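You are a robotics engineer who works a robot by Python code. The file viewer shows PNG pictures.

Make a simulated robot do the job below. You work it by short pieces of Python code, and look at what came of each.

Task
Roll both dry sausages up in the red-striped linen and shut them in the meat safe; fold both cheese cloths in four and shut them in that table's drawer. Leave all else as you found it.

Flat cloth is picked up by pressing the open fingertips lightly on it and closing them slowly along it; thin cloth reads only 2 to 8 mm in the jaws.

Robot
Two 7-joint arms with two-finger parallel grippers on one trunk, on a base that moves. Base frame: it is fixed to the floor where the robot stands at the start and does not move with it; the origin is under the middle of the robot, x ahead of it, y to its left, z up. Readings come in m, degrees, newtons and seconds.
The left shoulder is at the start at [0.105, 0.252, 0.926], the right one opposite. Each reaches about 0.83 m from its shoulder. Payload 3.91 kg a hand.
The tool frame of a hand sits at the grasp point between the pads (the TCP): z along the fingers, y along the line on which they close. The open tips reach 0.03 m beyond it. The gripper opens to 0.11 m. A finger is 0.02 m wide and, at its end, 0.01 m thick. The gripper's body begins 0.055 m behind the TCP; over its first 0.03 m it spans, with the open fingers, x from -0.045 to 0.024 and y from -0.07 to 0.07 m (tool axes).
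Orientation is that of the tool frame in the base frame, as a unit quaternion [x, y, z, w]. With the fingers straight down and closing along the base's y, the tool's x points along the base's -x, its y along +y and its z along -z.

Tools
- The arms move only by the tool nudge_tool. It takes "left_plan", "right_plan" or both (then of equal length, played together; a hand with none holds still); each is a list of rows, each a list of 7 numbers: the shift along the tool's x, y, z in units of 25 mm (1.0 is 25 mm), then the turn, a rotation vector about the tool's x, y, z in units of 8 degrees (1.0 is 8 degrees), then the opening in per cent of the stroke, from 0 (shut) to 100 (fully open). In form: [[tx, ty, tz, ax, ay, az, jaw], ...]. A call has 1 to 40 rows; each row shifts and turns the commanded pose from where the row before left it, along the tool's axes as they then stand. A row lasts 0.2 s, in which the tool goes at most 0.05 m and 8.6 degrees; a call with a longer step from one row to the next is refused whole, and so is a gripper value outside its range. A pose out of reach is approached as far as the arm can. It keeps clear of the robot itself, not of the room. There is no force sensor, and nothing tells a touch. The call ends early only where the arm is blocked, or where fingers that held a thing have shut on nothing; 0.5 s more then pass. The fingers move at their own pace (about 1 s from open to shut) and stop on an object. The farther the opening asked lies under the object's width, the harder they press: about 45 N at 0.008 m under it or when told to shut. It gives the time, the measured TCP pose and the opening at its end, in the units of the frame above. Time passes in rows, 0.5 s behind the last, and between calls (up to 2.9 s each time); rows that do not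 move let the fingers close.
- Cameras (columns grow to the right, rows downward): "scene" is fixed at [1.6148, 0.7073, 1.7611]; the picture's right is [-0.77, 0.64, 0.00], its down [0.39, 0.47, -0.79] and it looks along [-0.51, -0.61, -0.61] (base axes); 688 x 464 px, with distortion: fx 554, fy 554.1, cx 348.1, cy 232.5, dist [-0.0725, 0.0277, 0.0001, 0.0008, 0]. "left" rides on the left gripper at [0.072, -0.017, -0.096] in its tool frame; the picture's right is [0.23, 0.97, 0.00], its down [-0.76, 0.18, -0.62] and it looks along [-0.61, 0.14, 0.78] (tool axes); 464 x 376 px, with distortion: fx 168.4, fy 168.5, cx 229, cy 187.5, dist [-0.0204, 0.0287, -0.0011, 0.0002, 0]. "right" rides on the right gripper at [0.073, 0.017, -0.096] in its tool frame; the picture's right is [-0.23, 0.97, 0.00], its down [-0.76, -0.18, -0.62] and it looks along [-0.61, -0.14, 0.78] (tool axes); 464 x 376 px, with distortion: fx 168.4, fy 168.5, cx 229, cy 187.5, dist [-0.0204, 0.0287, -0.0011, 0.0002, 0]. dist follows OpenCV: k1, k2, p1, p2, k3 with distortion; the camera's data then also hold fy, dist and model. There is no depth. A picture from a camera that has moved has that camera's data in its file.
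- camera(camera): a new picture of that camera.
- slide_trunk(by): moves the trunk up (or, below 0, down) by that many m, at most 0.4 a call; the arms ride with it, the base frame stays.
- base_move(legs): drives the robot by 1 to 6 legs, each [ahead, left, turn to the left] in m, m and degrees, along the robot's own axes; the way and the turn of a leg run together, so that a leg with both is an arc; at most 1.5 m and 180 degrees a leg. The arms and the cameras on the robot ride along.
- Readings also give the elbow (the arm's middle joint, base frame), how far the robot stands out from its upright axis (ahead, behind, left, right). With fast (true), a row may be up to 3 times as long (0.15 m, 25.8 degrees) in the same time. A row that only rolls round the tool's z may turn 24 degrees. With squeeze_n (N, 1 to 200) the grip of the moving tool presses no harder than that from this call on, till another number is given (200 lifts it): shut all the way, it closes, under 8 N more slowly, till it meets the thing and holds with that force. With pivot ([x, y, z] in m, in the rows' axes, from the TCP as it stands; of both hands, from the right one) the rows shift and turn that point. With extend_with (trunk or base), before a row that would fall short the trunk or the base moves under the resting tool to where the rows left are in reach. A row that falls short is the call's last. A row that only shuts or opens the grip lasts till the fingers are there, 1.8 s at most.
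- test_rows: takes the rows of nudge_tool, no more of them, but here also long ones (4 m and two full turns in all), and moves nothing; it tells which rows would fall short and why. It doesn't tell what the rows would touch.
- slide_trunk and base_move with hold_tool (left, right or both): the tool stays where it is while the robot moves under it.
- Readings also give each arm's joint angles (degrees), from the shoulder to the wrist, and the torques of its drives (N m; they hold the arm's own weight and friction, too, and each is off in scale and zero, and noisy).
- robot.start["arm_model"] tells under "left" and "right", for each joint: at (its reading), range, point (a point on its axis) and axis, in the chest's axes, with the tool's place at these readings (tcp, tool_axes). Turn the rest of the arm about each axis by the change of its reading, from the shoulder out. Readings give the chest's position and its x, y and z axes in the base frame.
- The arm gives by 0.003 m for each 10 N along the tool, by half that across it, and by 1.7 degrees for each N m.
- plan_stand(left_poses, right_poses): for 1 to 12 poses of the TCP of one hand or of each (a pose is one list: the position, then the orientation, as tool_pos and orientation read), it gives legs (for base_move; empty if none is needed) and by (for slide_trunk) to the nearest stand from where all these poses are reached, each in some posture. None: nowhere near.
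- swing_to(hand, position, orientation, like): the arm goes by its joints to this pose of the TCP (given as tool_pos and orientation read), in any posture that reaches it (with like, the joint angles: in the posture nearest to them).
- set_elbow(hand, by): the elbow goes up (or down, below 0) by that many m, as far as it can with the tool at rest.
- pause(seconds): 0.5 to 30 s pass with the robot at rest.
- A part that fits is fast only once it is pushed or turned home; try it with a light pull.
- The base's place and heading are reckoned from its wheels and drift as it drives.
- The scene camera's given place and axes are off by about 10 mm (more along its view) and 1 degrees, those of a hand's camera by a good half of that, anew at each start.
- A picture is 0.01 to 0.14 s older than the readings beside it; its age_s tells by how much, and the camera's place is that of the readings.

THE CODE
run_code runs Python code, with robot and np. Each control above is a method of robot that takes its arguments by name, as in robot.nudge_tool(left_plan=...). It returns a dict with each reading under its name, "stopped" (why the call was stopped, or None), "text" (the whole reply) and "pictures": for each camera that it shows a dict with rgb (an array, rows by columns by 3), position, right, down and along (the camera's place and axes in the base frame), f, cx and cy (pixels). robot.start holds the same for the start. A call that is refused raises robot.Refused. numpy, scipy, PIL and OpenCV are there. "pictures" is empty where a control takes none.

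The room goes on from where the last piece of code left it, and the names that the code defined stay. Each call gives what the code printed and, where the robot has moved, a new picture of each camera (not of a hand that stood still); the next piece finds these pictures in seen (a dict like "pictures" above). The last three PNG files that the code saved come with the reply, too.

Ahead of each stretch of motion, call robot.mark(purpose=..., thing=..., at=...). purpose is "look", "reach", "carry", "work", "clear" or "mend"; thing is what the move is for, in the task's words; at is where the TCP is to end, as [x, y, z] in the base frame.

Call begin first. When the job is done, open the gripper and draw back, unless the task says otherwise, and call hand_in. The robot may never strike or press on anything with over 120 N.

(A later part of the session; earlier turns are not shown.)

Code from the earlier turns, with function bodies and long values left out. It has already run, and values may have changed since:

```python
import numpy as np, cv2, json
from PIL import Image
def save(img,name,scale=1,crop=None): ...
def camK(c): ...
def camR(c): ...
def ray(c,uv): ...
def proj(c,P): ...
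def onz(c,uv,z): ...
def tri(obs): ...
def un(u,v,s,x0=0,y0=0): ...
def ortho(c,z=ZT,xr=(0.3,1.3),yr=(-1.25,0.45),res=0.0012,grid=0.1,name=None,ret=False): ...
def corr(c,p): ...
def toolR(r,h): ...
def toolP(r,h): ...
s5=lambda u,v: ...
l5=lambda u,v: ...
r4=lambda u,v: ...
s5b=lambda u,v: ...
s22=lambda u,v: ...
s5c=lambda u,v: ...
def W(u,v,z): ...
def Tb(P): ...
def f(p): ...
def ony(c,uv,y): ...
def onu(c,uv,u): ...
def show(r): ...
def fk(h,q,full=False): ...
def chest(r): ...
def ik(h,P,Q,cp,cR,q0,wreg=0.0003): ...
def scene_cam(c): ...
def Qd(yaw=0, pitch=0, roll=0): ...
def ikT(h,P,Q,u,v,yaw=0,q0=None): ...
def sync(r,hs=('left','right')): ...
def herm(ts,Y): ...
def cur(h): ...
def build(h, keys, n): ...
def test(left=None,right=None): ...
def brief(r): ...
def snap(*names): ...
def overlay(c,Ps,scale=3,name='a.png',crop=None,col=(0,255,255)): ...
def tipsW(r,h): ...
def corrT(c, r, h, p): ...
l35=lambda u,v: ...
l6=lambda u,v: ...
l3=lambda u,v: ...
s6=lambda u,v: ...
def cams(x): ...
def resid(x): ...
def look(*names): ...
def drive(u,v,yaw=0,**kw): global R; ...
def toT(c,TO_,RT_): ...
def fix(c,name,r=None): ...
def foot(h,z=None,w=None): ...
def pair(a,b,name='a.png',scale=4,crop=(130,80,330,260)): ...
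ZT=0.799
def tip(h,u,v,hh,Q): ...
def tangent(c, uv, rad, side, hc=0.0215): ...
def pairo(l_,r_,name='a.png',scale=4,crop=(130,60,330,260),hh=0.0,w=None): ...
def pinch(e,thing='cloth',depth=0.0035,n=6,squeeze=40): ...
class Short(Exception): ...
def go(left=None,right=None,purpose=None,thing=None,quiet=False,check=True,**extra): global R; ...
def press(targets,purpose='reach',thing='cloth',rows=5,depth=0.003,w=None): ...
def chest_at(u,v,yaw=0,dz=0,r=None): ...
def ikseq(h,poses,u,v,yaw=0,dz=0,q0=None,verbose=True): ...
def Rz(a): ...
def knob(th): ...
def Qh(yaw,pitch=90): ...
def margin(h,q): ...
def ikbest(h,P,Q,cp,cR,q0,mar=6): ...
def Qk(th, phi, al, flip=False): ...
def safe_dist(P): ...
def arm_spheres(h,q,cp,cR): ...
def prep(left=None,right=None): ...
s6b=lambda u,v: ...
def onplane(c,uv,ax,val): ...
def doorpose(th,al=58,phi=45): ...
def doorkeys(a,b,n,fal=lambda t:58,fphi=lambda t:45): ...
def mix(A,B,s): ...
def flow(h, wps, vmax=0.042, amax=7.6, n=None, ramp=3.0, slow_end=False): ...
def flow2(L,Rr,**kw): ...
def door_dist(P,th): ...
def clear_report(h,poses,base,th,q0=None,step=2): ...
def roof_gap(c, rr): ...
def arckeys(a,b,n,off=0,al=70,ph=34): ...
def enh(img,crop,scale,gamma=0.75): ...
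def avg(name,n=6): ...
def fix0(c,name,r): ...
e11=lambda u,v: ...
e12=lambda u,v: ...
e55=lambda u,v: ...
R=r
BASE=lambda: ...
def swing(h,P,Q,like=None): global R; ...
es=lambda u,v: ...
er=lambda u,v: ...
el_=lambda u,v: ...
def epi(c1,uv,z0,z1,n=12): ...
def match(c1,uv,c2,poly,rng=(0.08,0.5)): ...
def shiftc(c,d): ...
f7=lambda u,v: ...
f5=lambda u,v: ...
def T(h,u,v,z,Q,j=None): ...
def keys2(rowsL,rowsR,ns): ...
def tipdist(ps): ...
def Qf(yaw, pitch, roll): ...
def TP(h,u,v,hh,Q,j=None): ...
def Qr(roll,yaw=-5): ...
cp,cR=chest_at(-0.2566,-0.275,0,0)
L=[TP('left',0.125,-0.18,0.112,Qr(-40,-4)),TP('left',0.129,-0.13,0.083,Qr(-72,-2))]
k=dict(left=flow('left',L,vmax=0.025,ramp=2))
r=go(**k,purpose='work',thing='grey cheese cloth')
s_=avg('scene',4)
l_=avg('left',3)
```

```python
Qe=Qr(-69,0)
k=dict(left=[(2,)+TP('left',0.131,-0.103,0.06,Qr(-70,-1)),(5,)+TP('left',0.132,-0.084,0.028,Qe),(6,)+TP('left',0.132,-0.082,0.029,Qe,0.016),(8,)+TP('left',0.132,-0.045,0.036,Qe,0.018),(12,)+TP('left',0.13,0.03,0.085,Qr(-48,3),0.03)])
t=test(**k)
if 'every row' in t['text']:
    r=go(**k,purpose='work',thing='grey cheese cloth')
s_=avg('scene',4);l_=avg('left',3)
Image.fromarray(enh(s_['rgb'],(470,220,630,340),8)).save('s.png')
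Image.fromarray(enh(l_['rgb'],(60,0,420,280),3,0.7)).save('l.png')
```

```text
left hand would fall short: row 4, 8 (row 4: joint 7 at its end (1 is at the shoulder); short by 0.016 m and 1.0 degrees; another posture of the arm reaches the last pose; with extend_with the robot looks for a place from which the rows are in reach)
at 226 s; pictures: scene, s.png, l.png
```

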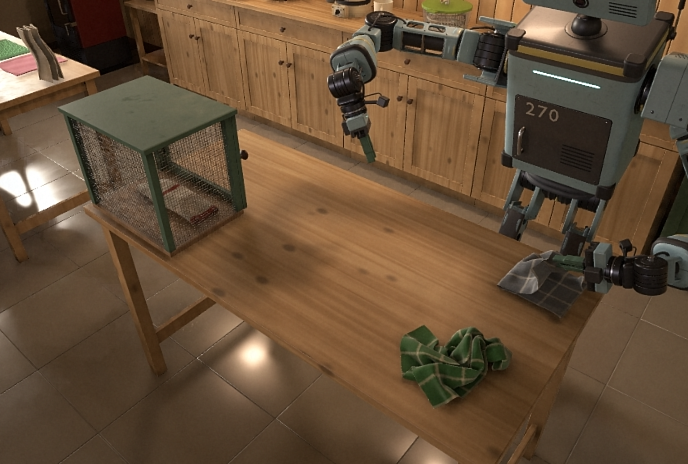

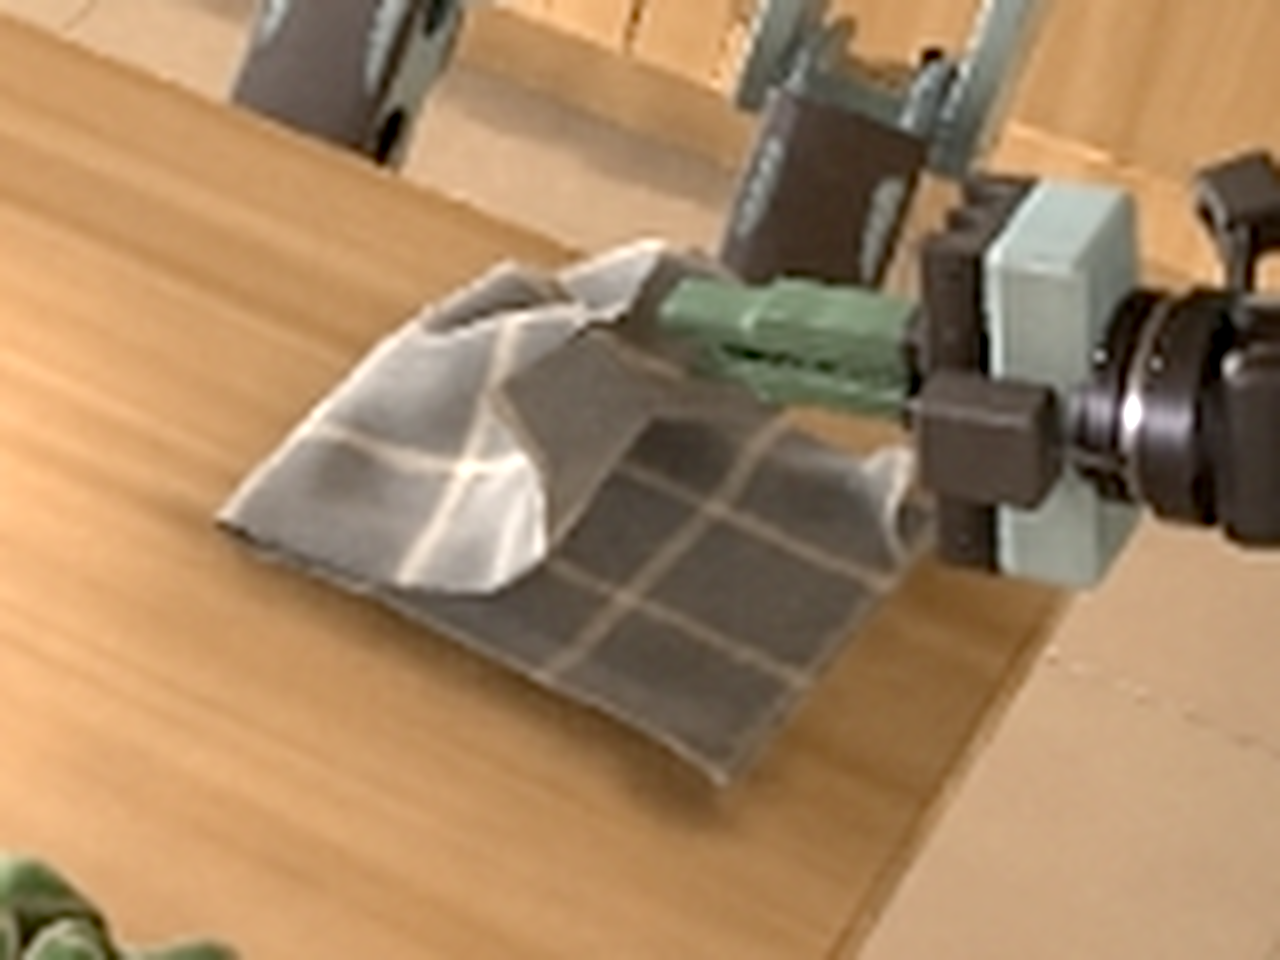

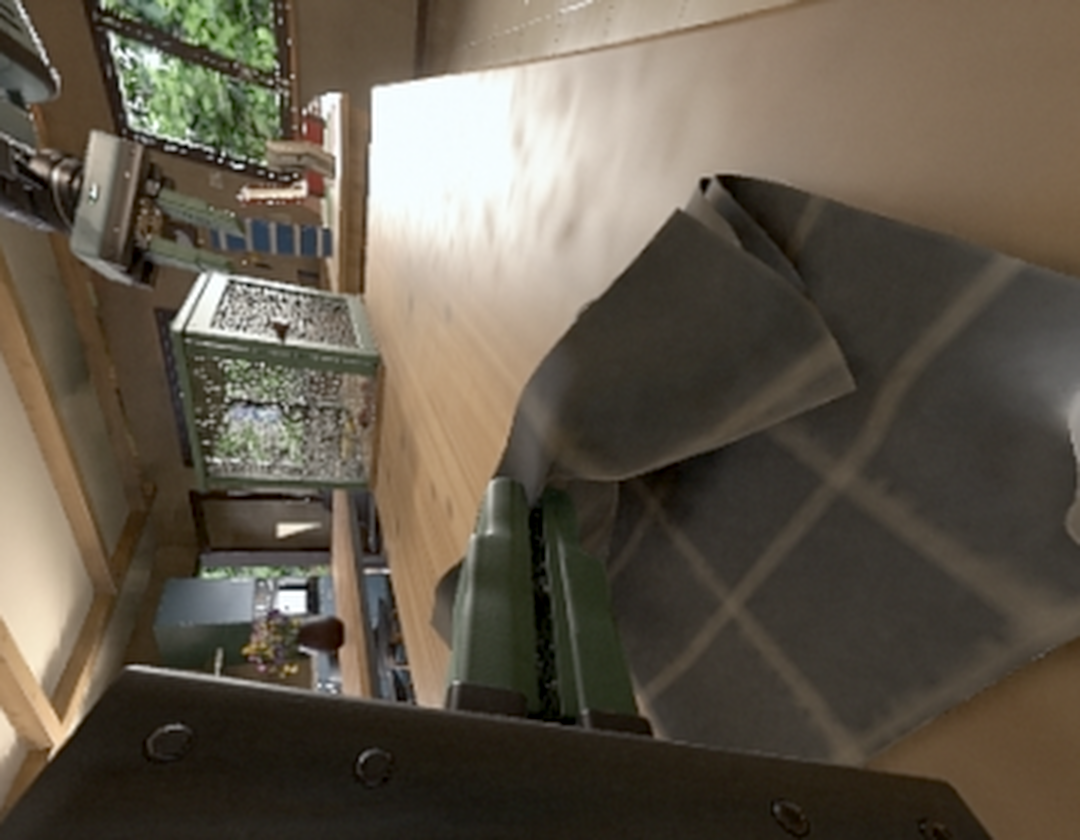

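```python
Qe=Qr(-61,2)
k=dict(left=[(2,)+TP('left',0.131,-0.103,0.06,Qr(-66,0)),(5,)+TP('left',0.132,-0.083,0.026,Qe),(6,)+TP('left',0.132,-0.081,0.027,Qe,0.014),(8,)+TP('left',0.132,-0.045,0.034,Qr(-59,2),0.016),(12,)+TP('left',0.13,0.02,0.085,Qr(-38,3),0.03)])
t=test(**k)
if 'every row' in t['text']:
    r=go(**k,purpose='work',thing='grey cheese cloth')
s_=avg('scene',4);l_=avg('left',3)
Image.fromarray(enh(s_['rgb'],(470,220,630,340),8)).save('s.png')
Image.fromarray(enh(l_['rgb'],(60,0,420,280),3,0.7)).save('l.png')
```

```text
every row is in reach
stopped: None t 228.4
left [0.1285 0.0383 0.9092] err [-0.0005 -0.0002  0.0016] 0.2 jaw 0.0298 q [22.1, 55.8, -10.9, 108.6, -89.0, 81.0, -155.3] tq [10.73, 7.15, 8.8, 2.95, 0.45, -0.34, -0.12] elbow [-0.17  0.25  1.03]
right [ 0.1698 -0.6722  1.032 ] err [-0.0002  0.0005 -0.0002] 0.2 jaw 0.03 q [127.5, 75.2, -118.9, 100.4, -62.0, 72.2, -107.4] tq [15.41, -3.91, 12.22, -0.83, 0.58, -0.1, 0.01] elbow [-0.12 -0.84  1.25]
base [-0.2566 -0.2749] -0.2 trunk [-0.476, 0.038]
at 228 s; pictures: scene, left, s.png, l.png
```

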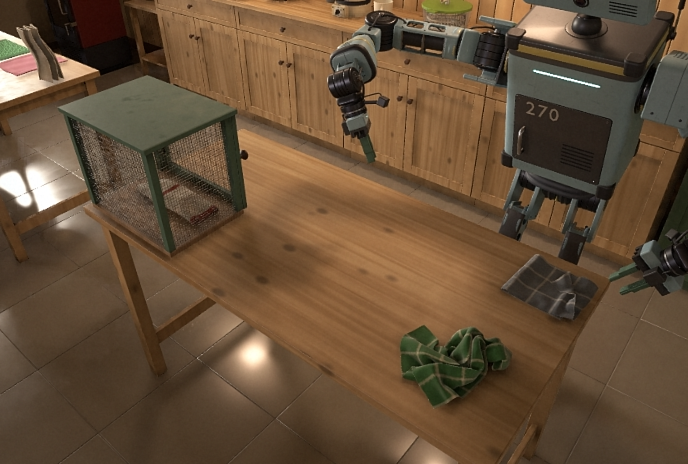

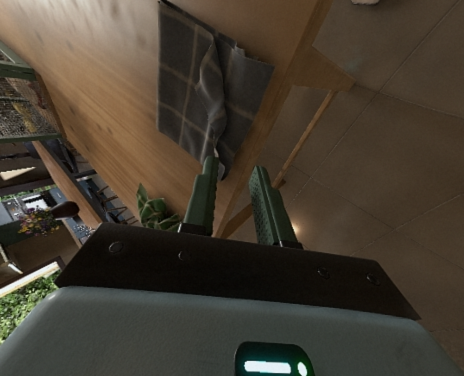

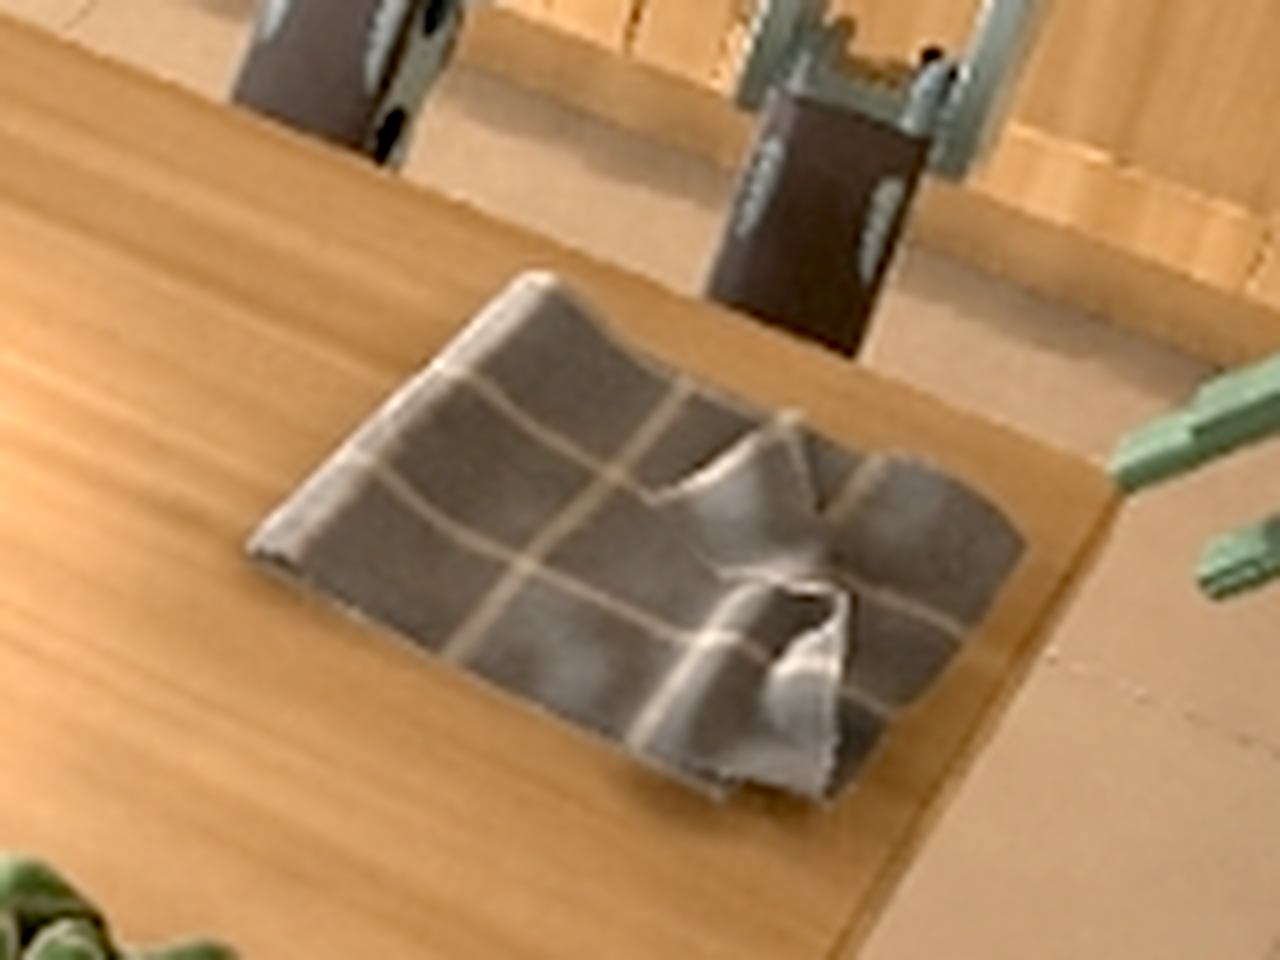

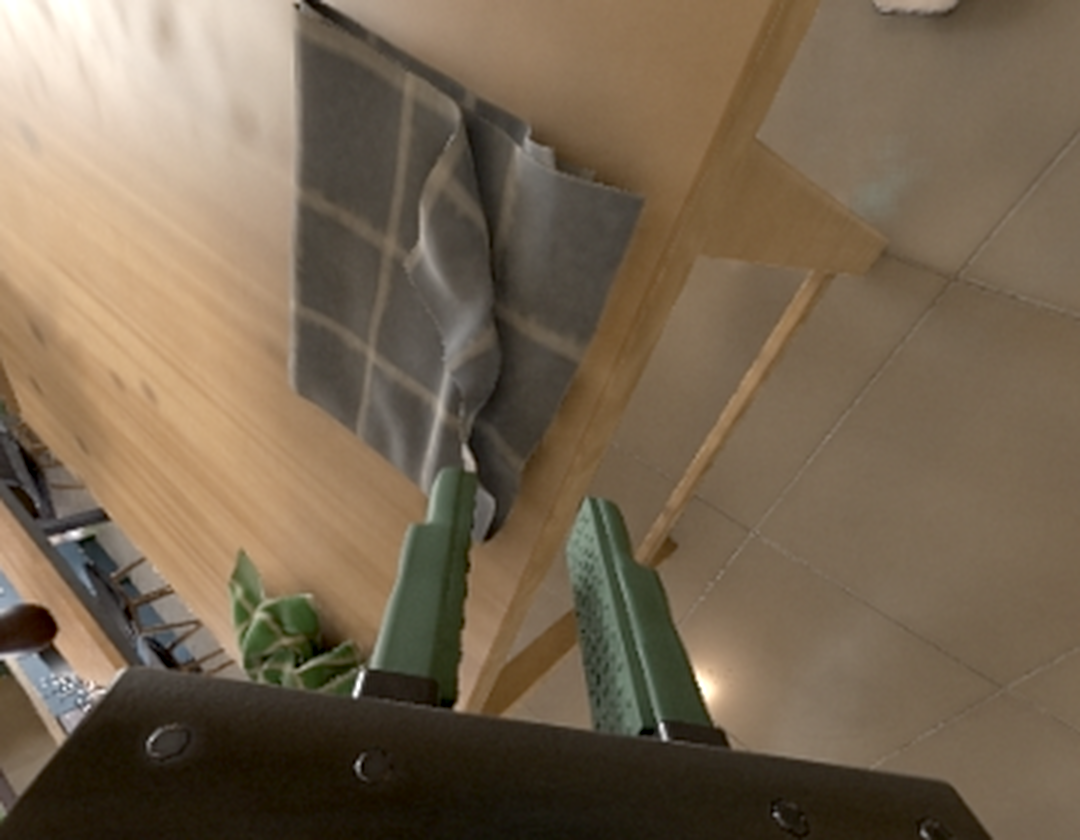

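```python
s_=avg('scene',12);l_=avg('left',8)
def en(a,g=0.75):
    a=a.astype(np.float32)/255;lo,hi=np.percentile(a,0.3),np.percentile(a,99.8);return (np.clip((a-lo)/(hi-lo),0,1)**g*255).astype(np.uint8)
a=ortho(l_,0.806,(0.0,0.28),(-0.26,0.02),0.00035,0.02,ret=True);b=ortho(s_,0.801,(0.0,0.28),(-0.26,0.02),0.00035,0.02,ret=True)
Image.fromarray(np.hstack([en(a),en(b)])).save('o.png')
Image.fromarray(enh(l_['rgb'],(150,0,285,190),6,0.7)).save('l.png')
for nm,ps,pl in (('corner',(650,497),(408,265)),('apex near',(795,412),(458,105)),('mid edge',(720,575),(450,378)),('L3 near',(1027,540),(645,197)),('far corner',(828,795),(485,540)),('fold near',(545,275),(300,8)),('fold far',(250,548),(292,385))):
    print(nm,tri([(s_,un(*ps,8,470,220)),(l_,un(*pl,3,60,0))]))
```

```text
corner (array([ 0.1103, -0.1227,  0.7997]), [0.0017, 0.0017])
apex near (array([ 0.0499, -0.0987,  0.8079]), [0.0019, 0.0019])
mid edge (array([ 0.1449, -0.0845,  0.8065]), [0.0033, 0.0033])
L3 near (array([ 0.055 , -0.0176,  0.7996]), [0.0016, 0.0016])
far corner (array([ 0.2132, -0.0294,  0.8075]), [0.0044, 0.0044])
fold near (array([ 0.0398, -0.1905,  0.8109]), [0.0, 0.0])
fold far (array([ 0.2128, -0.2148,  0.7993]), [0.0015, 0.0015])
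at 228 s; pictures: o.png, l.png
```

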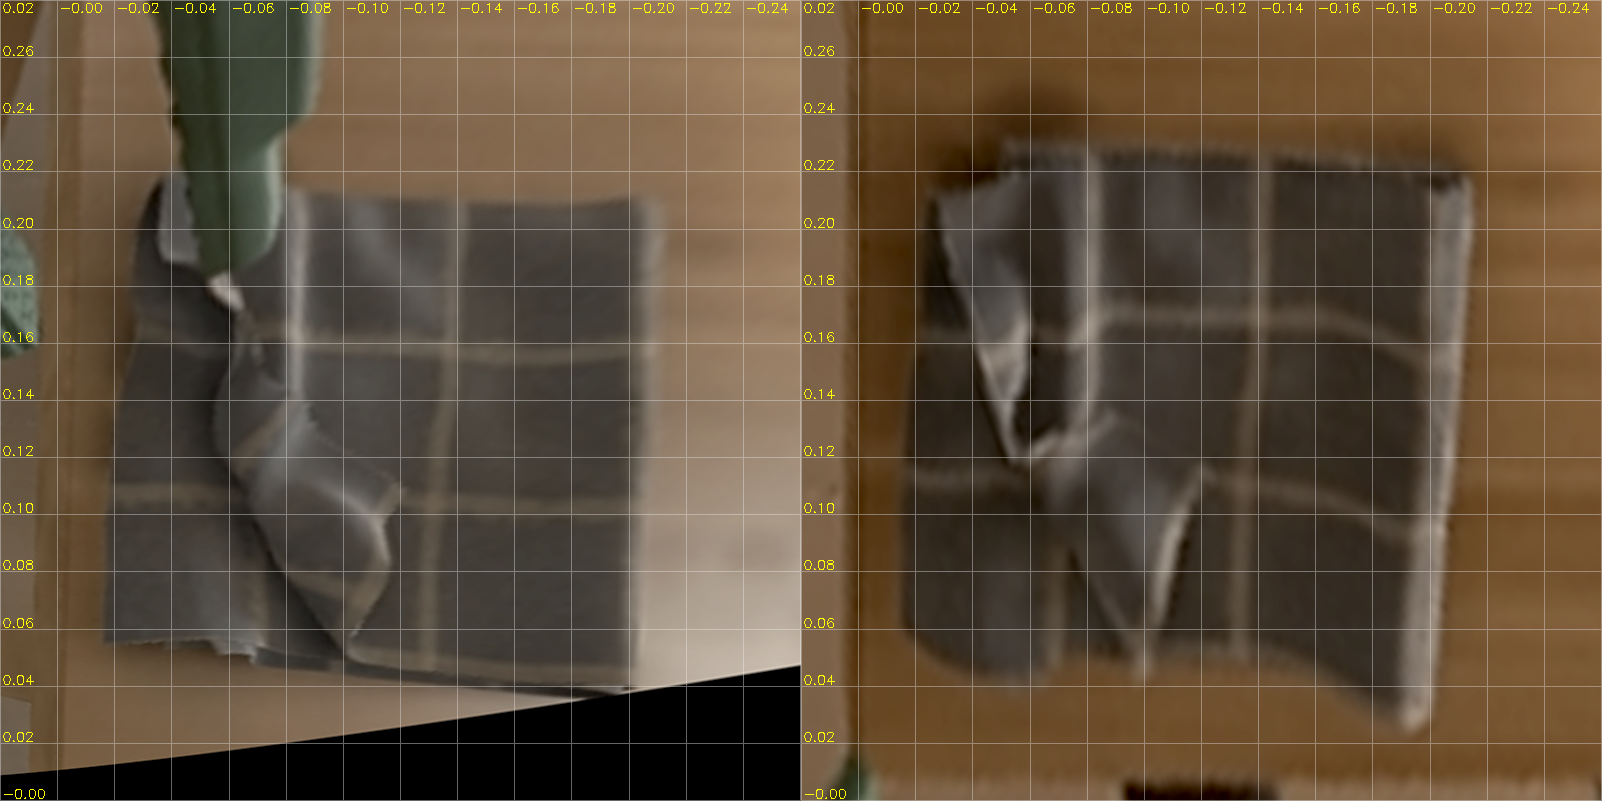

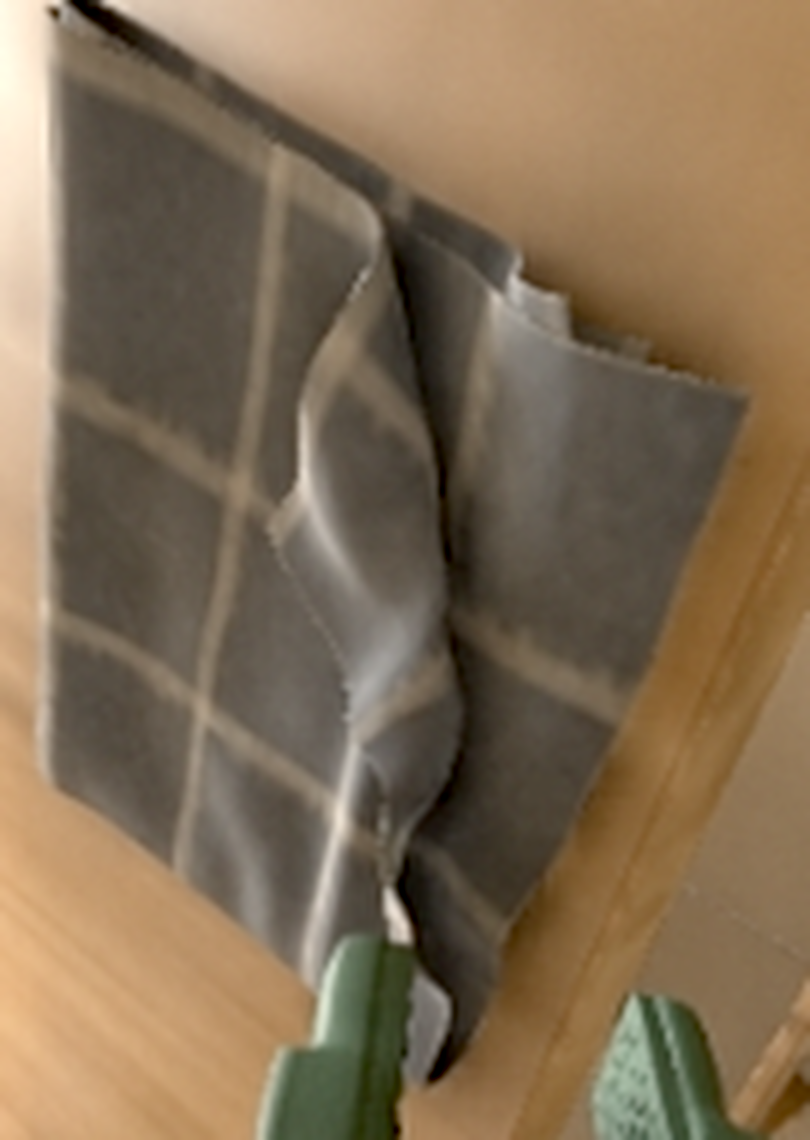

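```python
print(tri([(s_,un(612,472,8,470,220)),(l_,un(238,490,6,150,0))]),tri([(s_,un(527,563,8,470,220)),(l_,un(203,705,6,150,0))]))
Qs_=Qd(108)
L=[TP('left',0.125,-0.07,0.085,Qd(50,0,-12),0.035),TP('left',0.121,-0.150,0.05,Qd(100),0.035),TP('left',0.119,-0.153,0.014,Qs_,0.035)]
k=dict(left=flow('left',L,vmax=0.035,amax=8));print(len(k['left']));t=test(**k)
if 'every row' in t['text']:
    r=go(**k,purpose='mend',thing='grey cheese cloth')
l_=avg('left',4);overlay(l_,foot('left',ZT+0.004),4,'l.png',(100,0,380,230))
```

```text
(array([ 0.1063, -0.1372,  0.7996]), [0.0016, 0.0016]) (array([ 0.1614, -0.1432,  0.7974]), [0.0026, 0.0026])
17
every row is in reach
stopped: None t 232.3
left [ 0.119  -0.1541  0.8441] err [-0.     -0.0011  0.0011] 0.2 jaw 0.0358 q [58.1, 31.5, -66.9, 111.4, -129.1, 98.2, -3.1] tq [16.58, 1.05, 8.23, 3.63, -0.07, 0.1, -0.09] elbow [-0.01  0.12  1.01]
right [ 0.1698 -0.6722  1.0323] err [-0.0002  0.0005  0.0001] 0.2 jaw 0.03 q [127.6, 75.3, -118.8, 100.5, -62.0, 72.3, -107.3] tq [14.64, -3.94, 12.03, -1.22, 0.63, -0.17, -0.02] elbow [-0.12 -0.84  1.25]
base [-0.2566 -0.2749] -0.2 trunk [-0.476, 0.038]
at 232 s; pictures: scene, left, l.png
```

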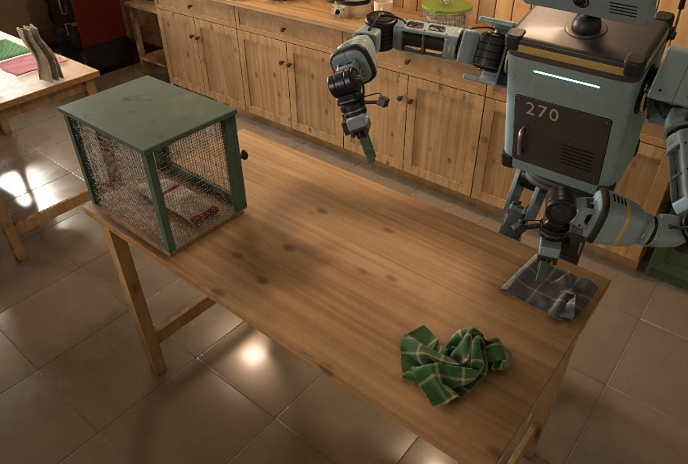

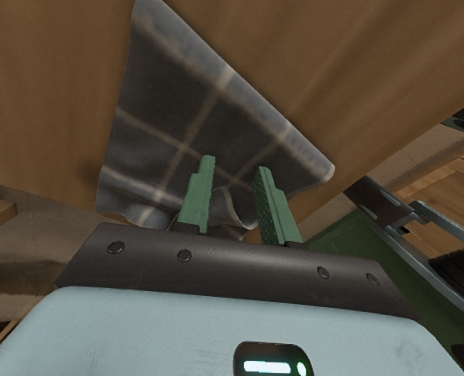

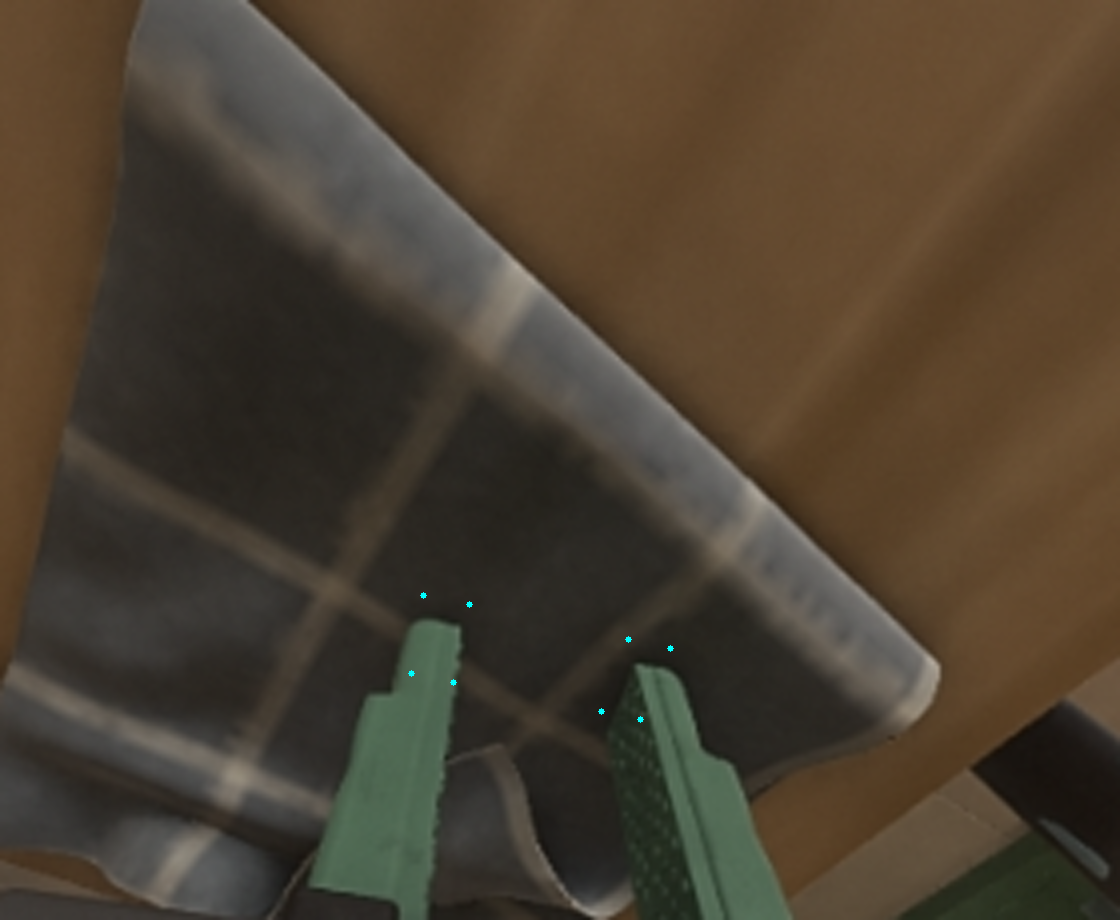

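```python
L=[TP('left',0.115,-0.140,0.005,Qs_),TP('left',0.105,-0.110,0.0055,Qs_),TP('left',0.093,-0.070,0.011,Qs_),TP('left',0.084,-0.030,0.015,Qs_),TP('left',0.082,-0.012,0.04,Qs_),TP('left',0.10,-0.02,0.09,Qs_)]
k=dict(left=flow('left',L,vmax=0.016,ramp=2));print(len(k['left']))
r=go(**k,purpose='mend',thing='grey cheese cloth',quiet=True)
s_=avg('scene',6);l_=avg('left',3)
Image.fromarray(enh(s_['rgb'],(470,220,630,340),8)).save('s.png')
Image.fromarray(en(ortho(l_,0.803,(0.0,0.28),(-0.26,0.02),0.00035,0.02,ret=True))).save('o.png')
```

```text
15
at 236 s; pictures: scene, left, s.png, o.png
```

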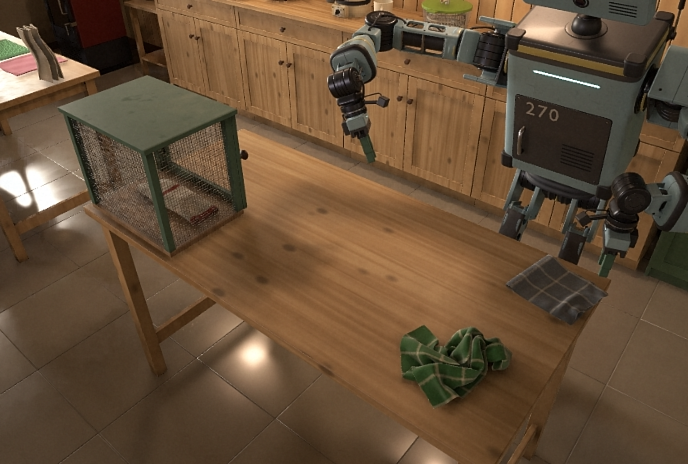

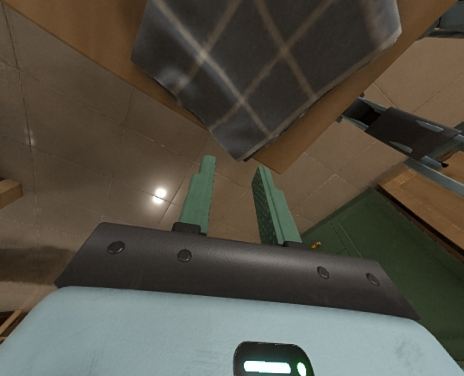

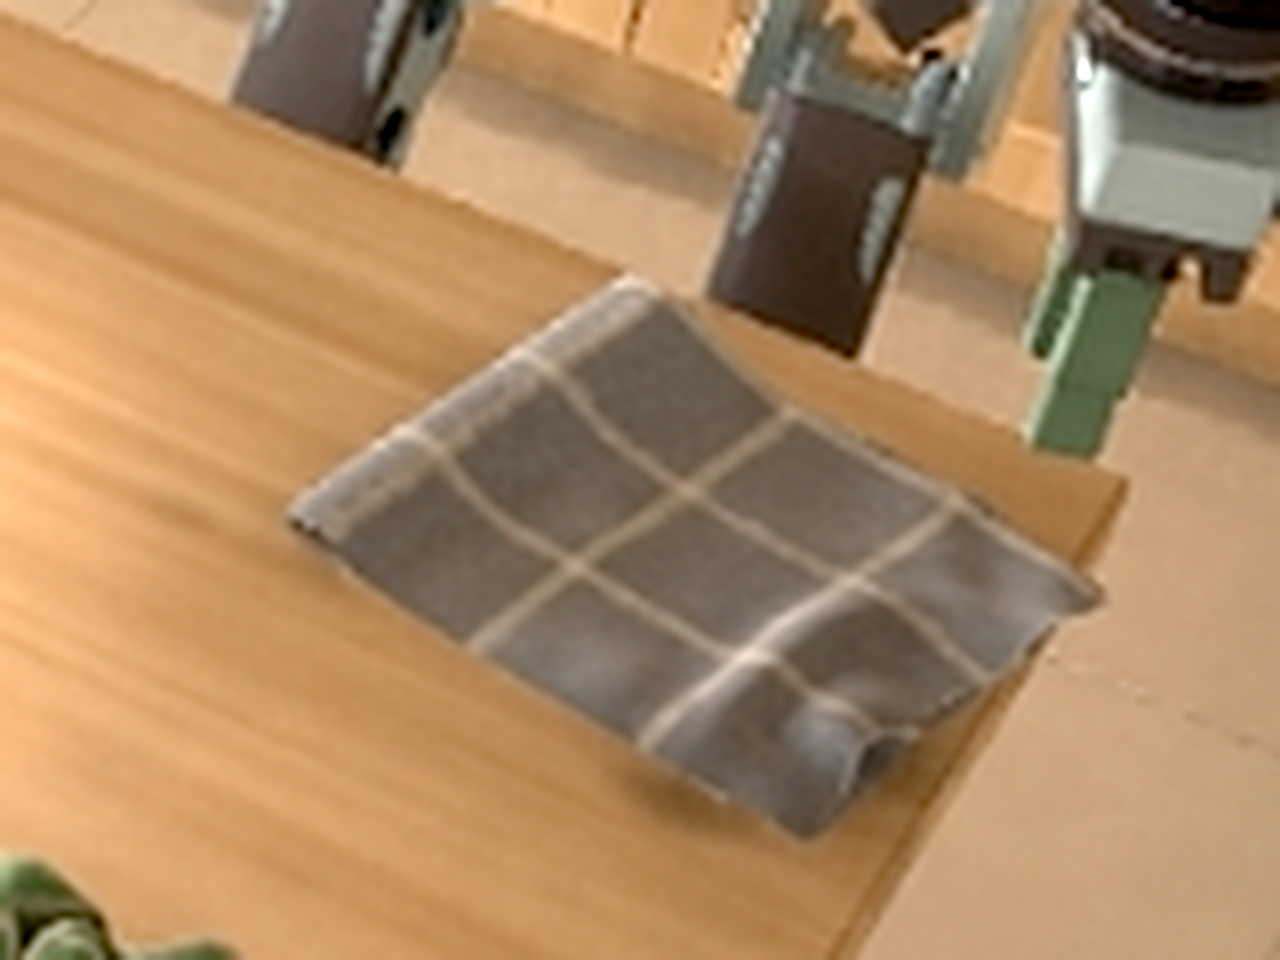

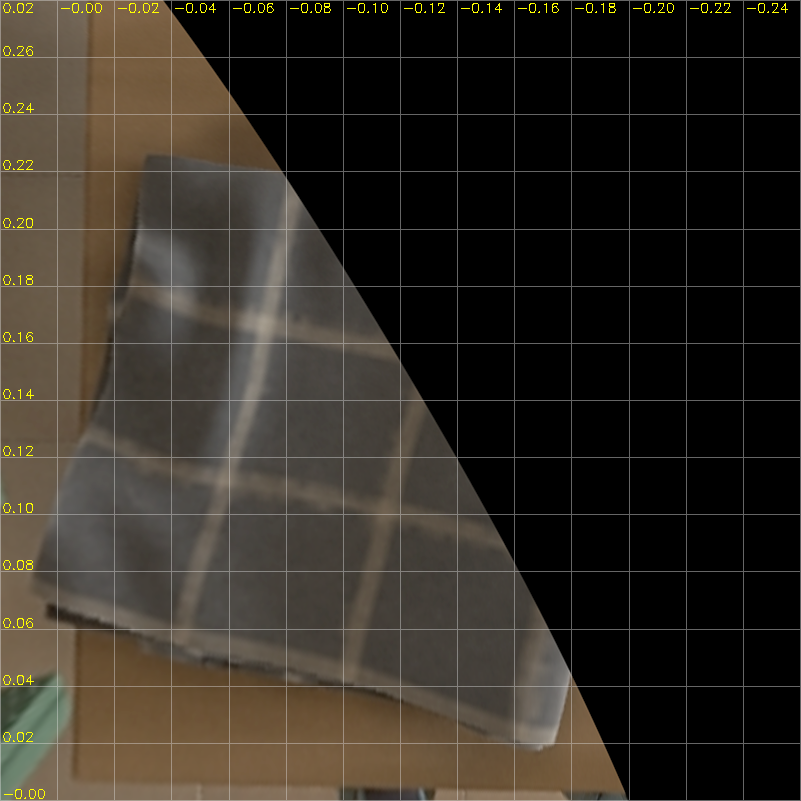

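```python
Qg=Qd(115)
L=[TP('left',0.335,-0.099,0.115,Qg,0.03)]
Rr=[TP('right',0.06,-0.52,0.20,Qd(-70,0,40),0.028)]
k=flow2(L,Rr);t=test(**k)
cp,cR=chest_at(-0.145,-0.47,0,0);q,e=ikbest('left',tip('left',0.46,-0.294,-0.004,Qg),Qg,cp,cR,np.array(R['left_joint angles']),3);print(q.round(0),e)
if 'every row' in t['text'] and e<0.1:
    r=go(**k,purpose='reach',thing='green cheese cloth',quiet=True)
    robot.mark(purpose='reach',thing='green cheese cloth',at=[float(a) for a in W(0.447,-0.294,0.944)])
    r=drive(-0.145,-0.47,0)
    l_=avg('left',4);s_=avg('scene',4)
    Image.fromarray(enh(l_['rgb'],(60,0,420,280),3,0.7)).save('l.png')
    Image.fromarray(en(ortho(l_,0.80,(0.34,0.64),(-0.40,-0.10),0.00035,0.02,ret=True))).save('o.png')
```

```text
every row is in reach
[  77.   13.  -65.   46. -122.   82.  -36.] 0.000982093568598969
stopped: None t 240.1
left [ 0.4458 -0.2966  0.9461] err [0. 0. 0.] 0.0 jaw 0.0318 q [82.4, 21.2, -61.0, 66.4, -118.1, 97.9, -27.2] tq [25.75, 0.79, 8.18, 2.52, -0.11, 0.0, -0.1] elbow [ 0.19 -0.13  1.11]
right [ 0.1729 -0.7367  1.0271] err [0. 0. 0.] 0.0 jaw 0.03 q [122.3, 85.0, -117.0, 131.3, -63.1, 54.6, -77.0] tq [10.15, -2.55, 10.43, 1.07, 0.69, -0.46, 0.0] elbow [-0.06 -1.06  1.22]
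base [-0.1491 -0.4708] -0.1 trunk [-0.476, 0.038]
at 240 s; pictures: scene, right, left, l.png, o.png
```

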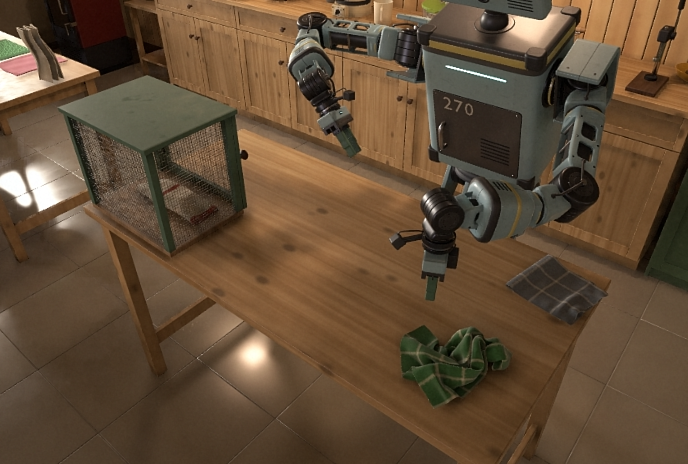

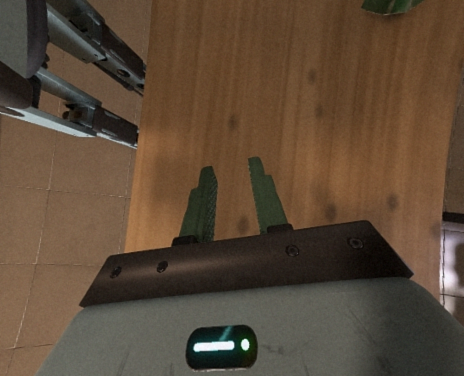

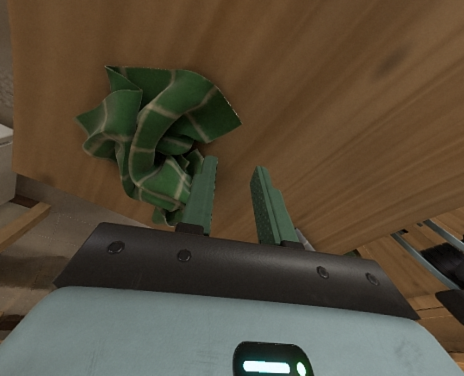

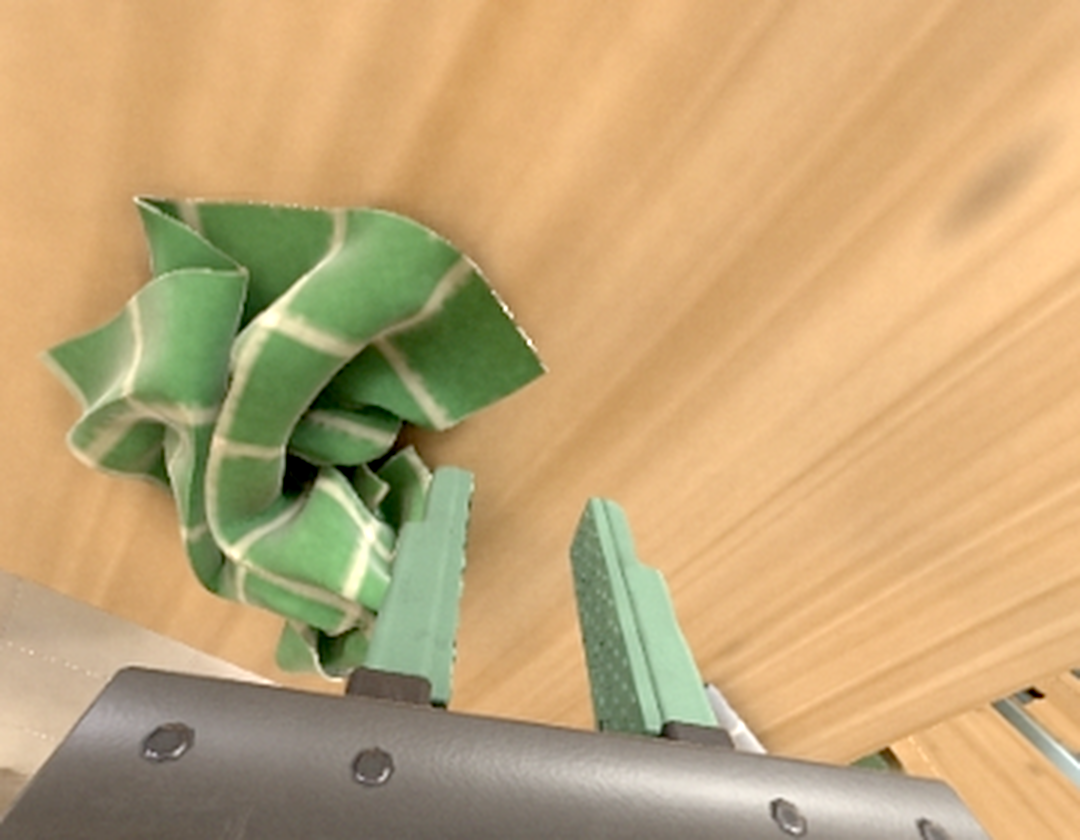

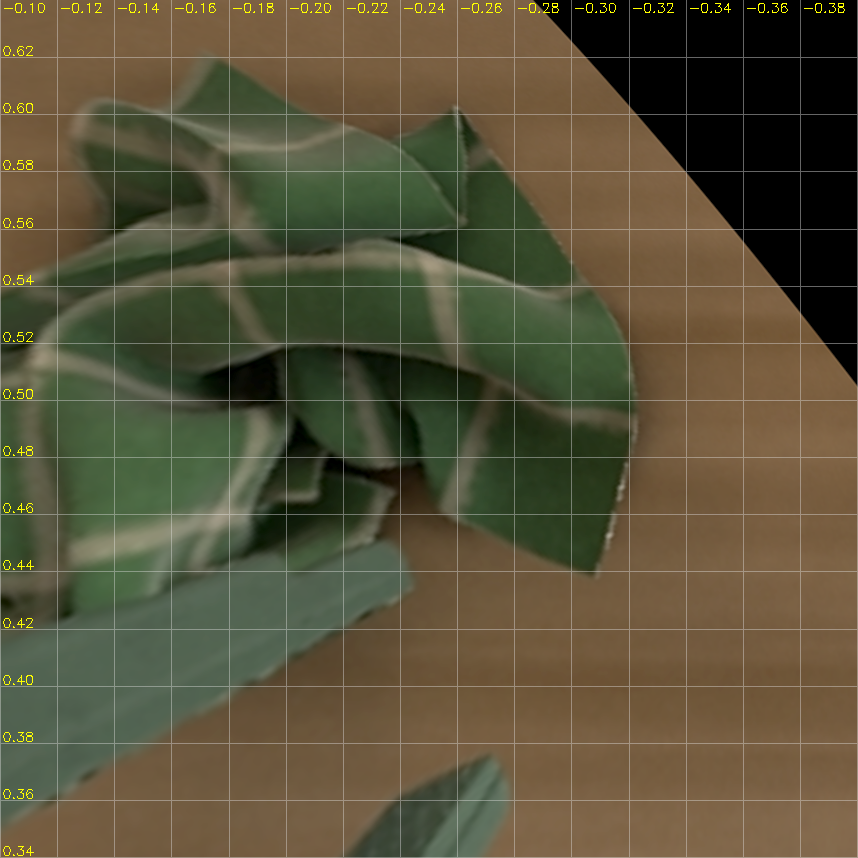

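```python
Qg=Qd(117)
r=go(left=flow('left',[TP('left',0.457,-0.2985,0.05,Qg,0.03),TP('left',0.4585,-0.299,0.014,Qg,0.03)],vmax=0.03,ramp=2),purpose='reach',thing='green cheese cloth')
l_=avg('left',4);overlay(l_,foot('left',ZT+0.001),6,'l.png',(150,70,310,220))
```

```text
stopped: None t 241.4
left [ 0.4584 -0.297   0.8428] err [-0.0001  0.002  -0.0002] 0.1 jaw 0.0318 q [77.7, 14.8, -64.6, 49.6, -121.6, 84.7, -32.7] tq [25.79, 0.22, 6.48, 3.04, -0.21, -0.01, -0.08] elbow [ 0.18 -0.16  1.08]
right [ 0.1721 -0.7351  1.0275] err [-0.0008  0.0016  0.0004] 0.2 jaw 0.03 q [122.3, 85.0, -117.0, 131.3, -63.1, 54.6, -76.9] tq [9.88, -2.29, 10.27, 0.57, 0.73, -0.47, -0.03] elbow [-0.06 -1.06  1.22]
base [-0.1493 -0.4704] -0.1 trunk [-0.476, 0.038]
at 241 s; pictures: scene, left, l.png
```

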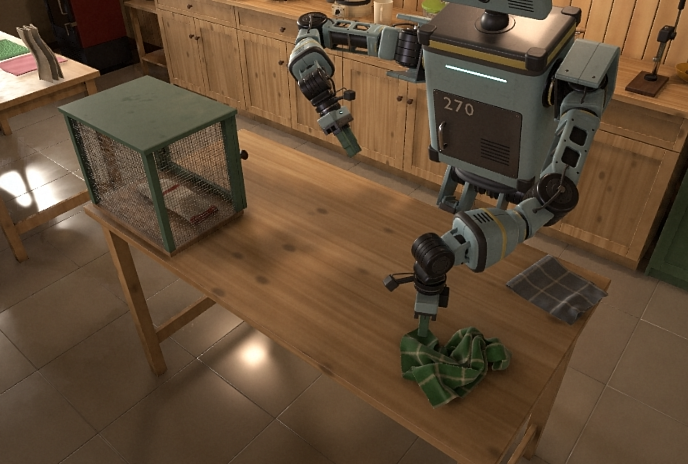

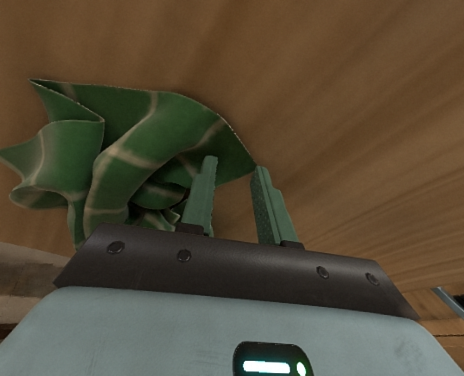

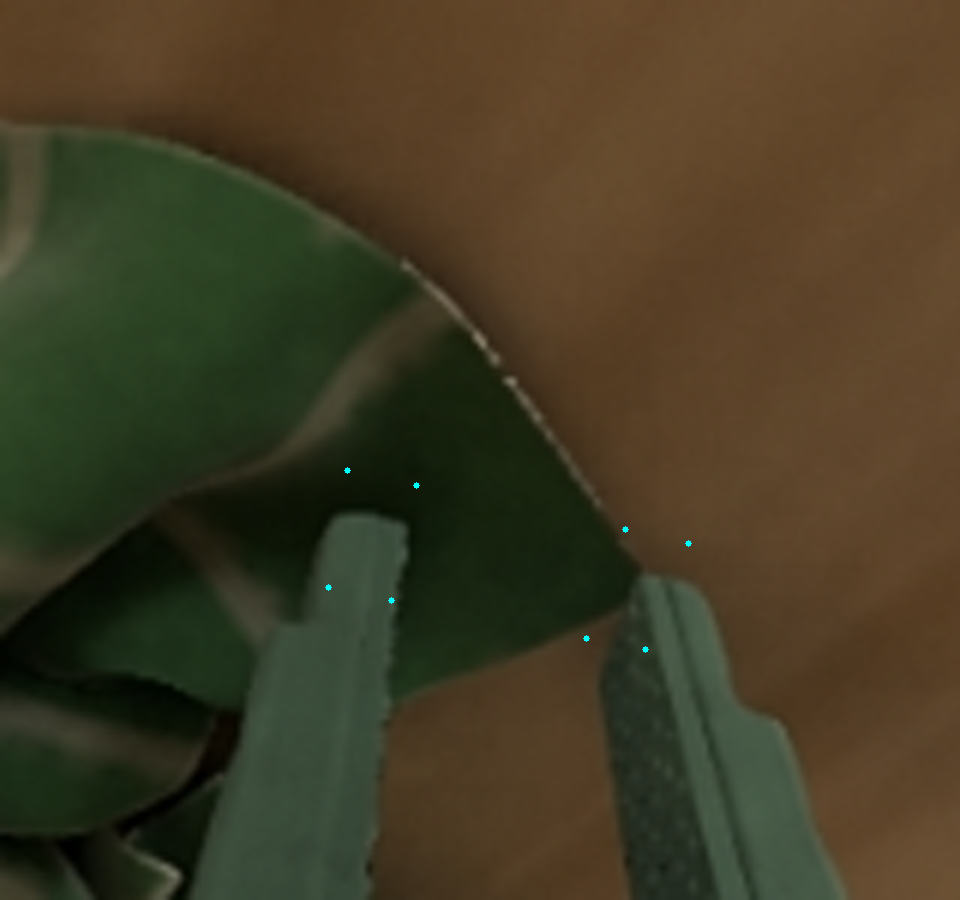

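```python
r=go(left=[(3,tip('left',0.4585,-0.299,-0.004,Qg),None,None)],purpose='reach',thing='green cheese cloth')
e={'left':float(Tb(toolP(r,'left'))[2]-cur('left')[0][2])};print(e)
l_=look('left');save(l_['rgb'],'l0.png',5,(150,80,310,220))
if e['left']>0.002:
    r=pinch(e,'green cheese cloth',depth=0.0045,n=6);print(r['left_joint torques'])
    l_=avg('left',3);Image.fromarray(enh(l_['rgb'],(150,60,310,220),6,0.7)).save('l.png')
```

```text
stopped: None t 242.6
left [ 0.4586 -0.2975  0.8296] err [0.0001 0.0015 0.0046] 0.3 jaw 0.029 q [77.2, 13.6, -65.1, 46.9, -122.1, 82.6, -33.6] tq [19.06, -0.08, 3.53, 1.83, 0.12, -0.38, -0.09] elbow [ 0.18 -0.17  1.07]
right [ 0.1712 -0.7352  1.027 ] err [-0.0017  0.0016 -0.0001] 0.1 jaw 0.03 q [122.2, 84.9, -117.1, 131.3, -63.1, 54.5, -77.0] tq [10.46, -2.61, 10.61, 0.77, 0.7, -0.35, 0.01] elbow [-0.06 -1.06  1.22]
base [-0.1493 -0.4704] -0.1 trunk [-0.476, 0.038]
{'left': 0.0045999999999999375}
jaws {'left': 0.0} {'left': array([ 0.4589, -0.298 ,  0.8298])}
[19.8, 0.19, 3.72, 1.51, -0.13, -0.35, -0.12]
at 249 s; pictures: scene, left, l0.png, l.png
```

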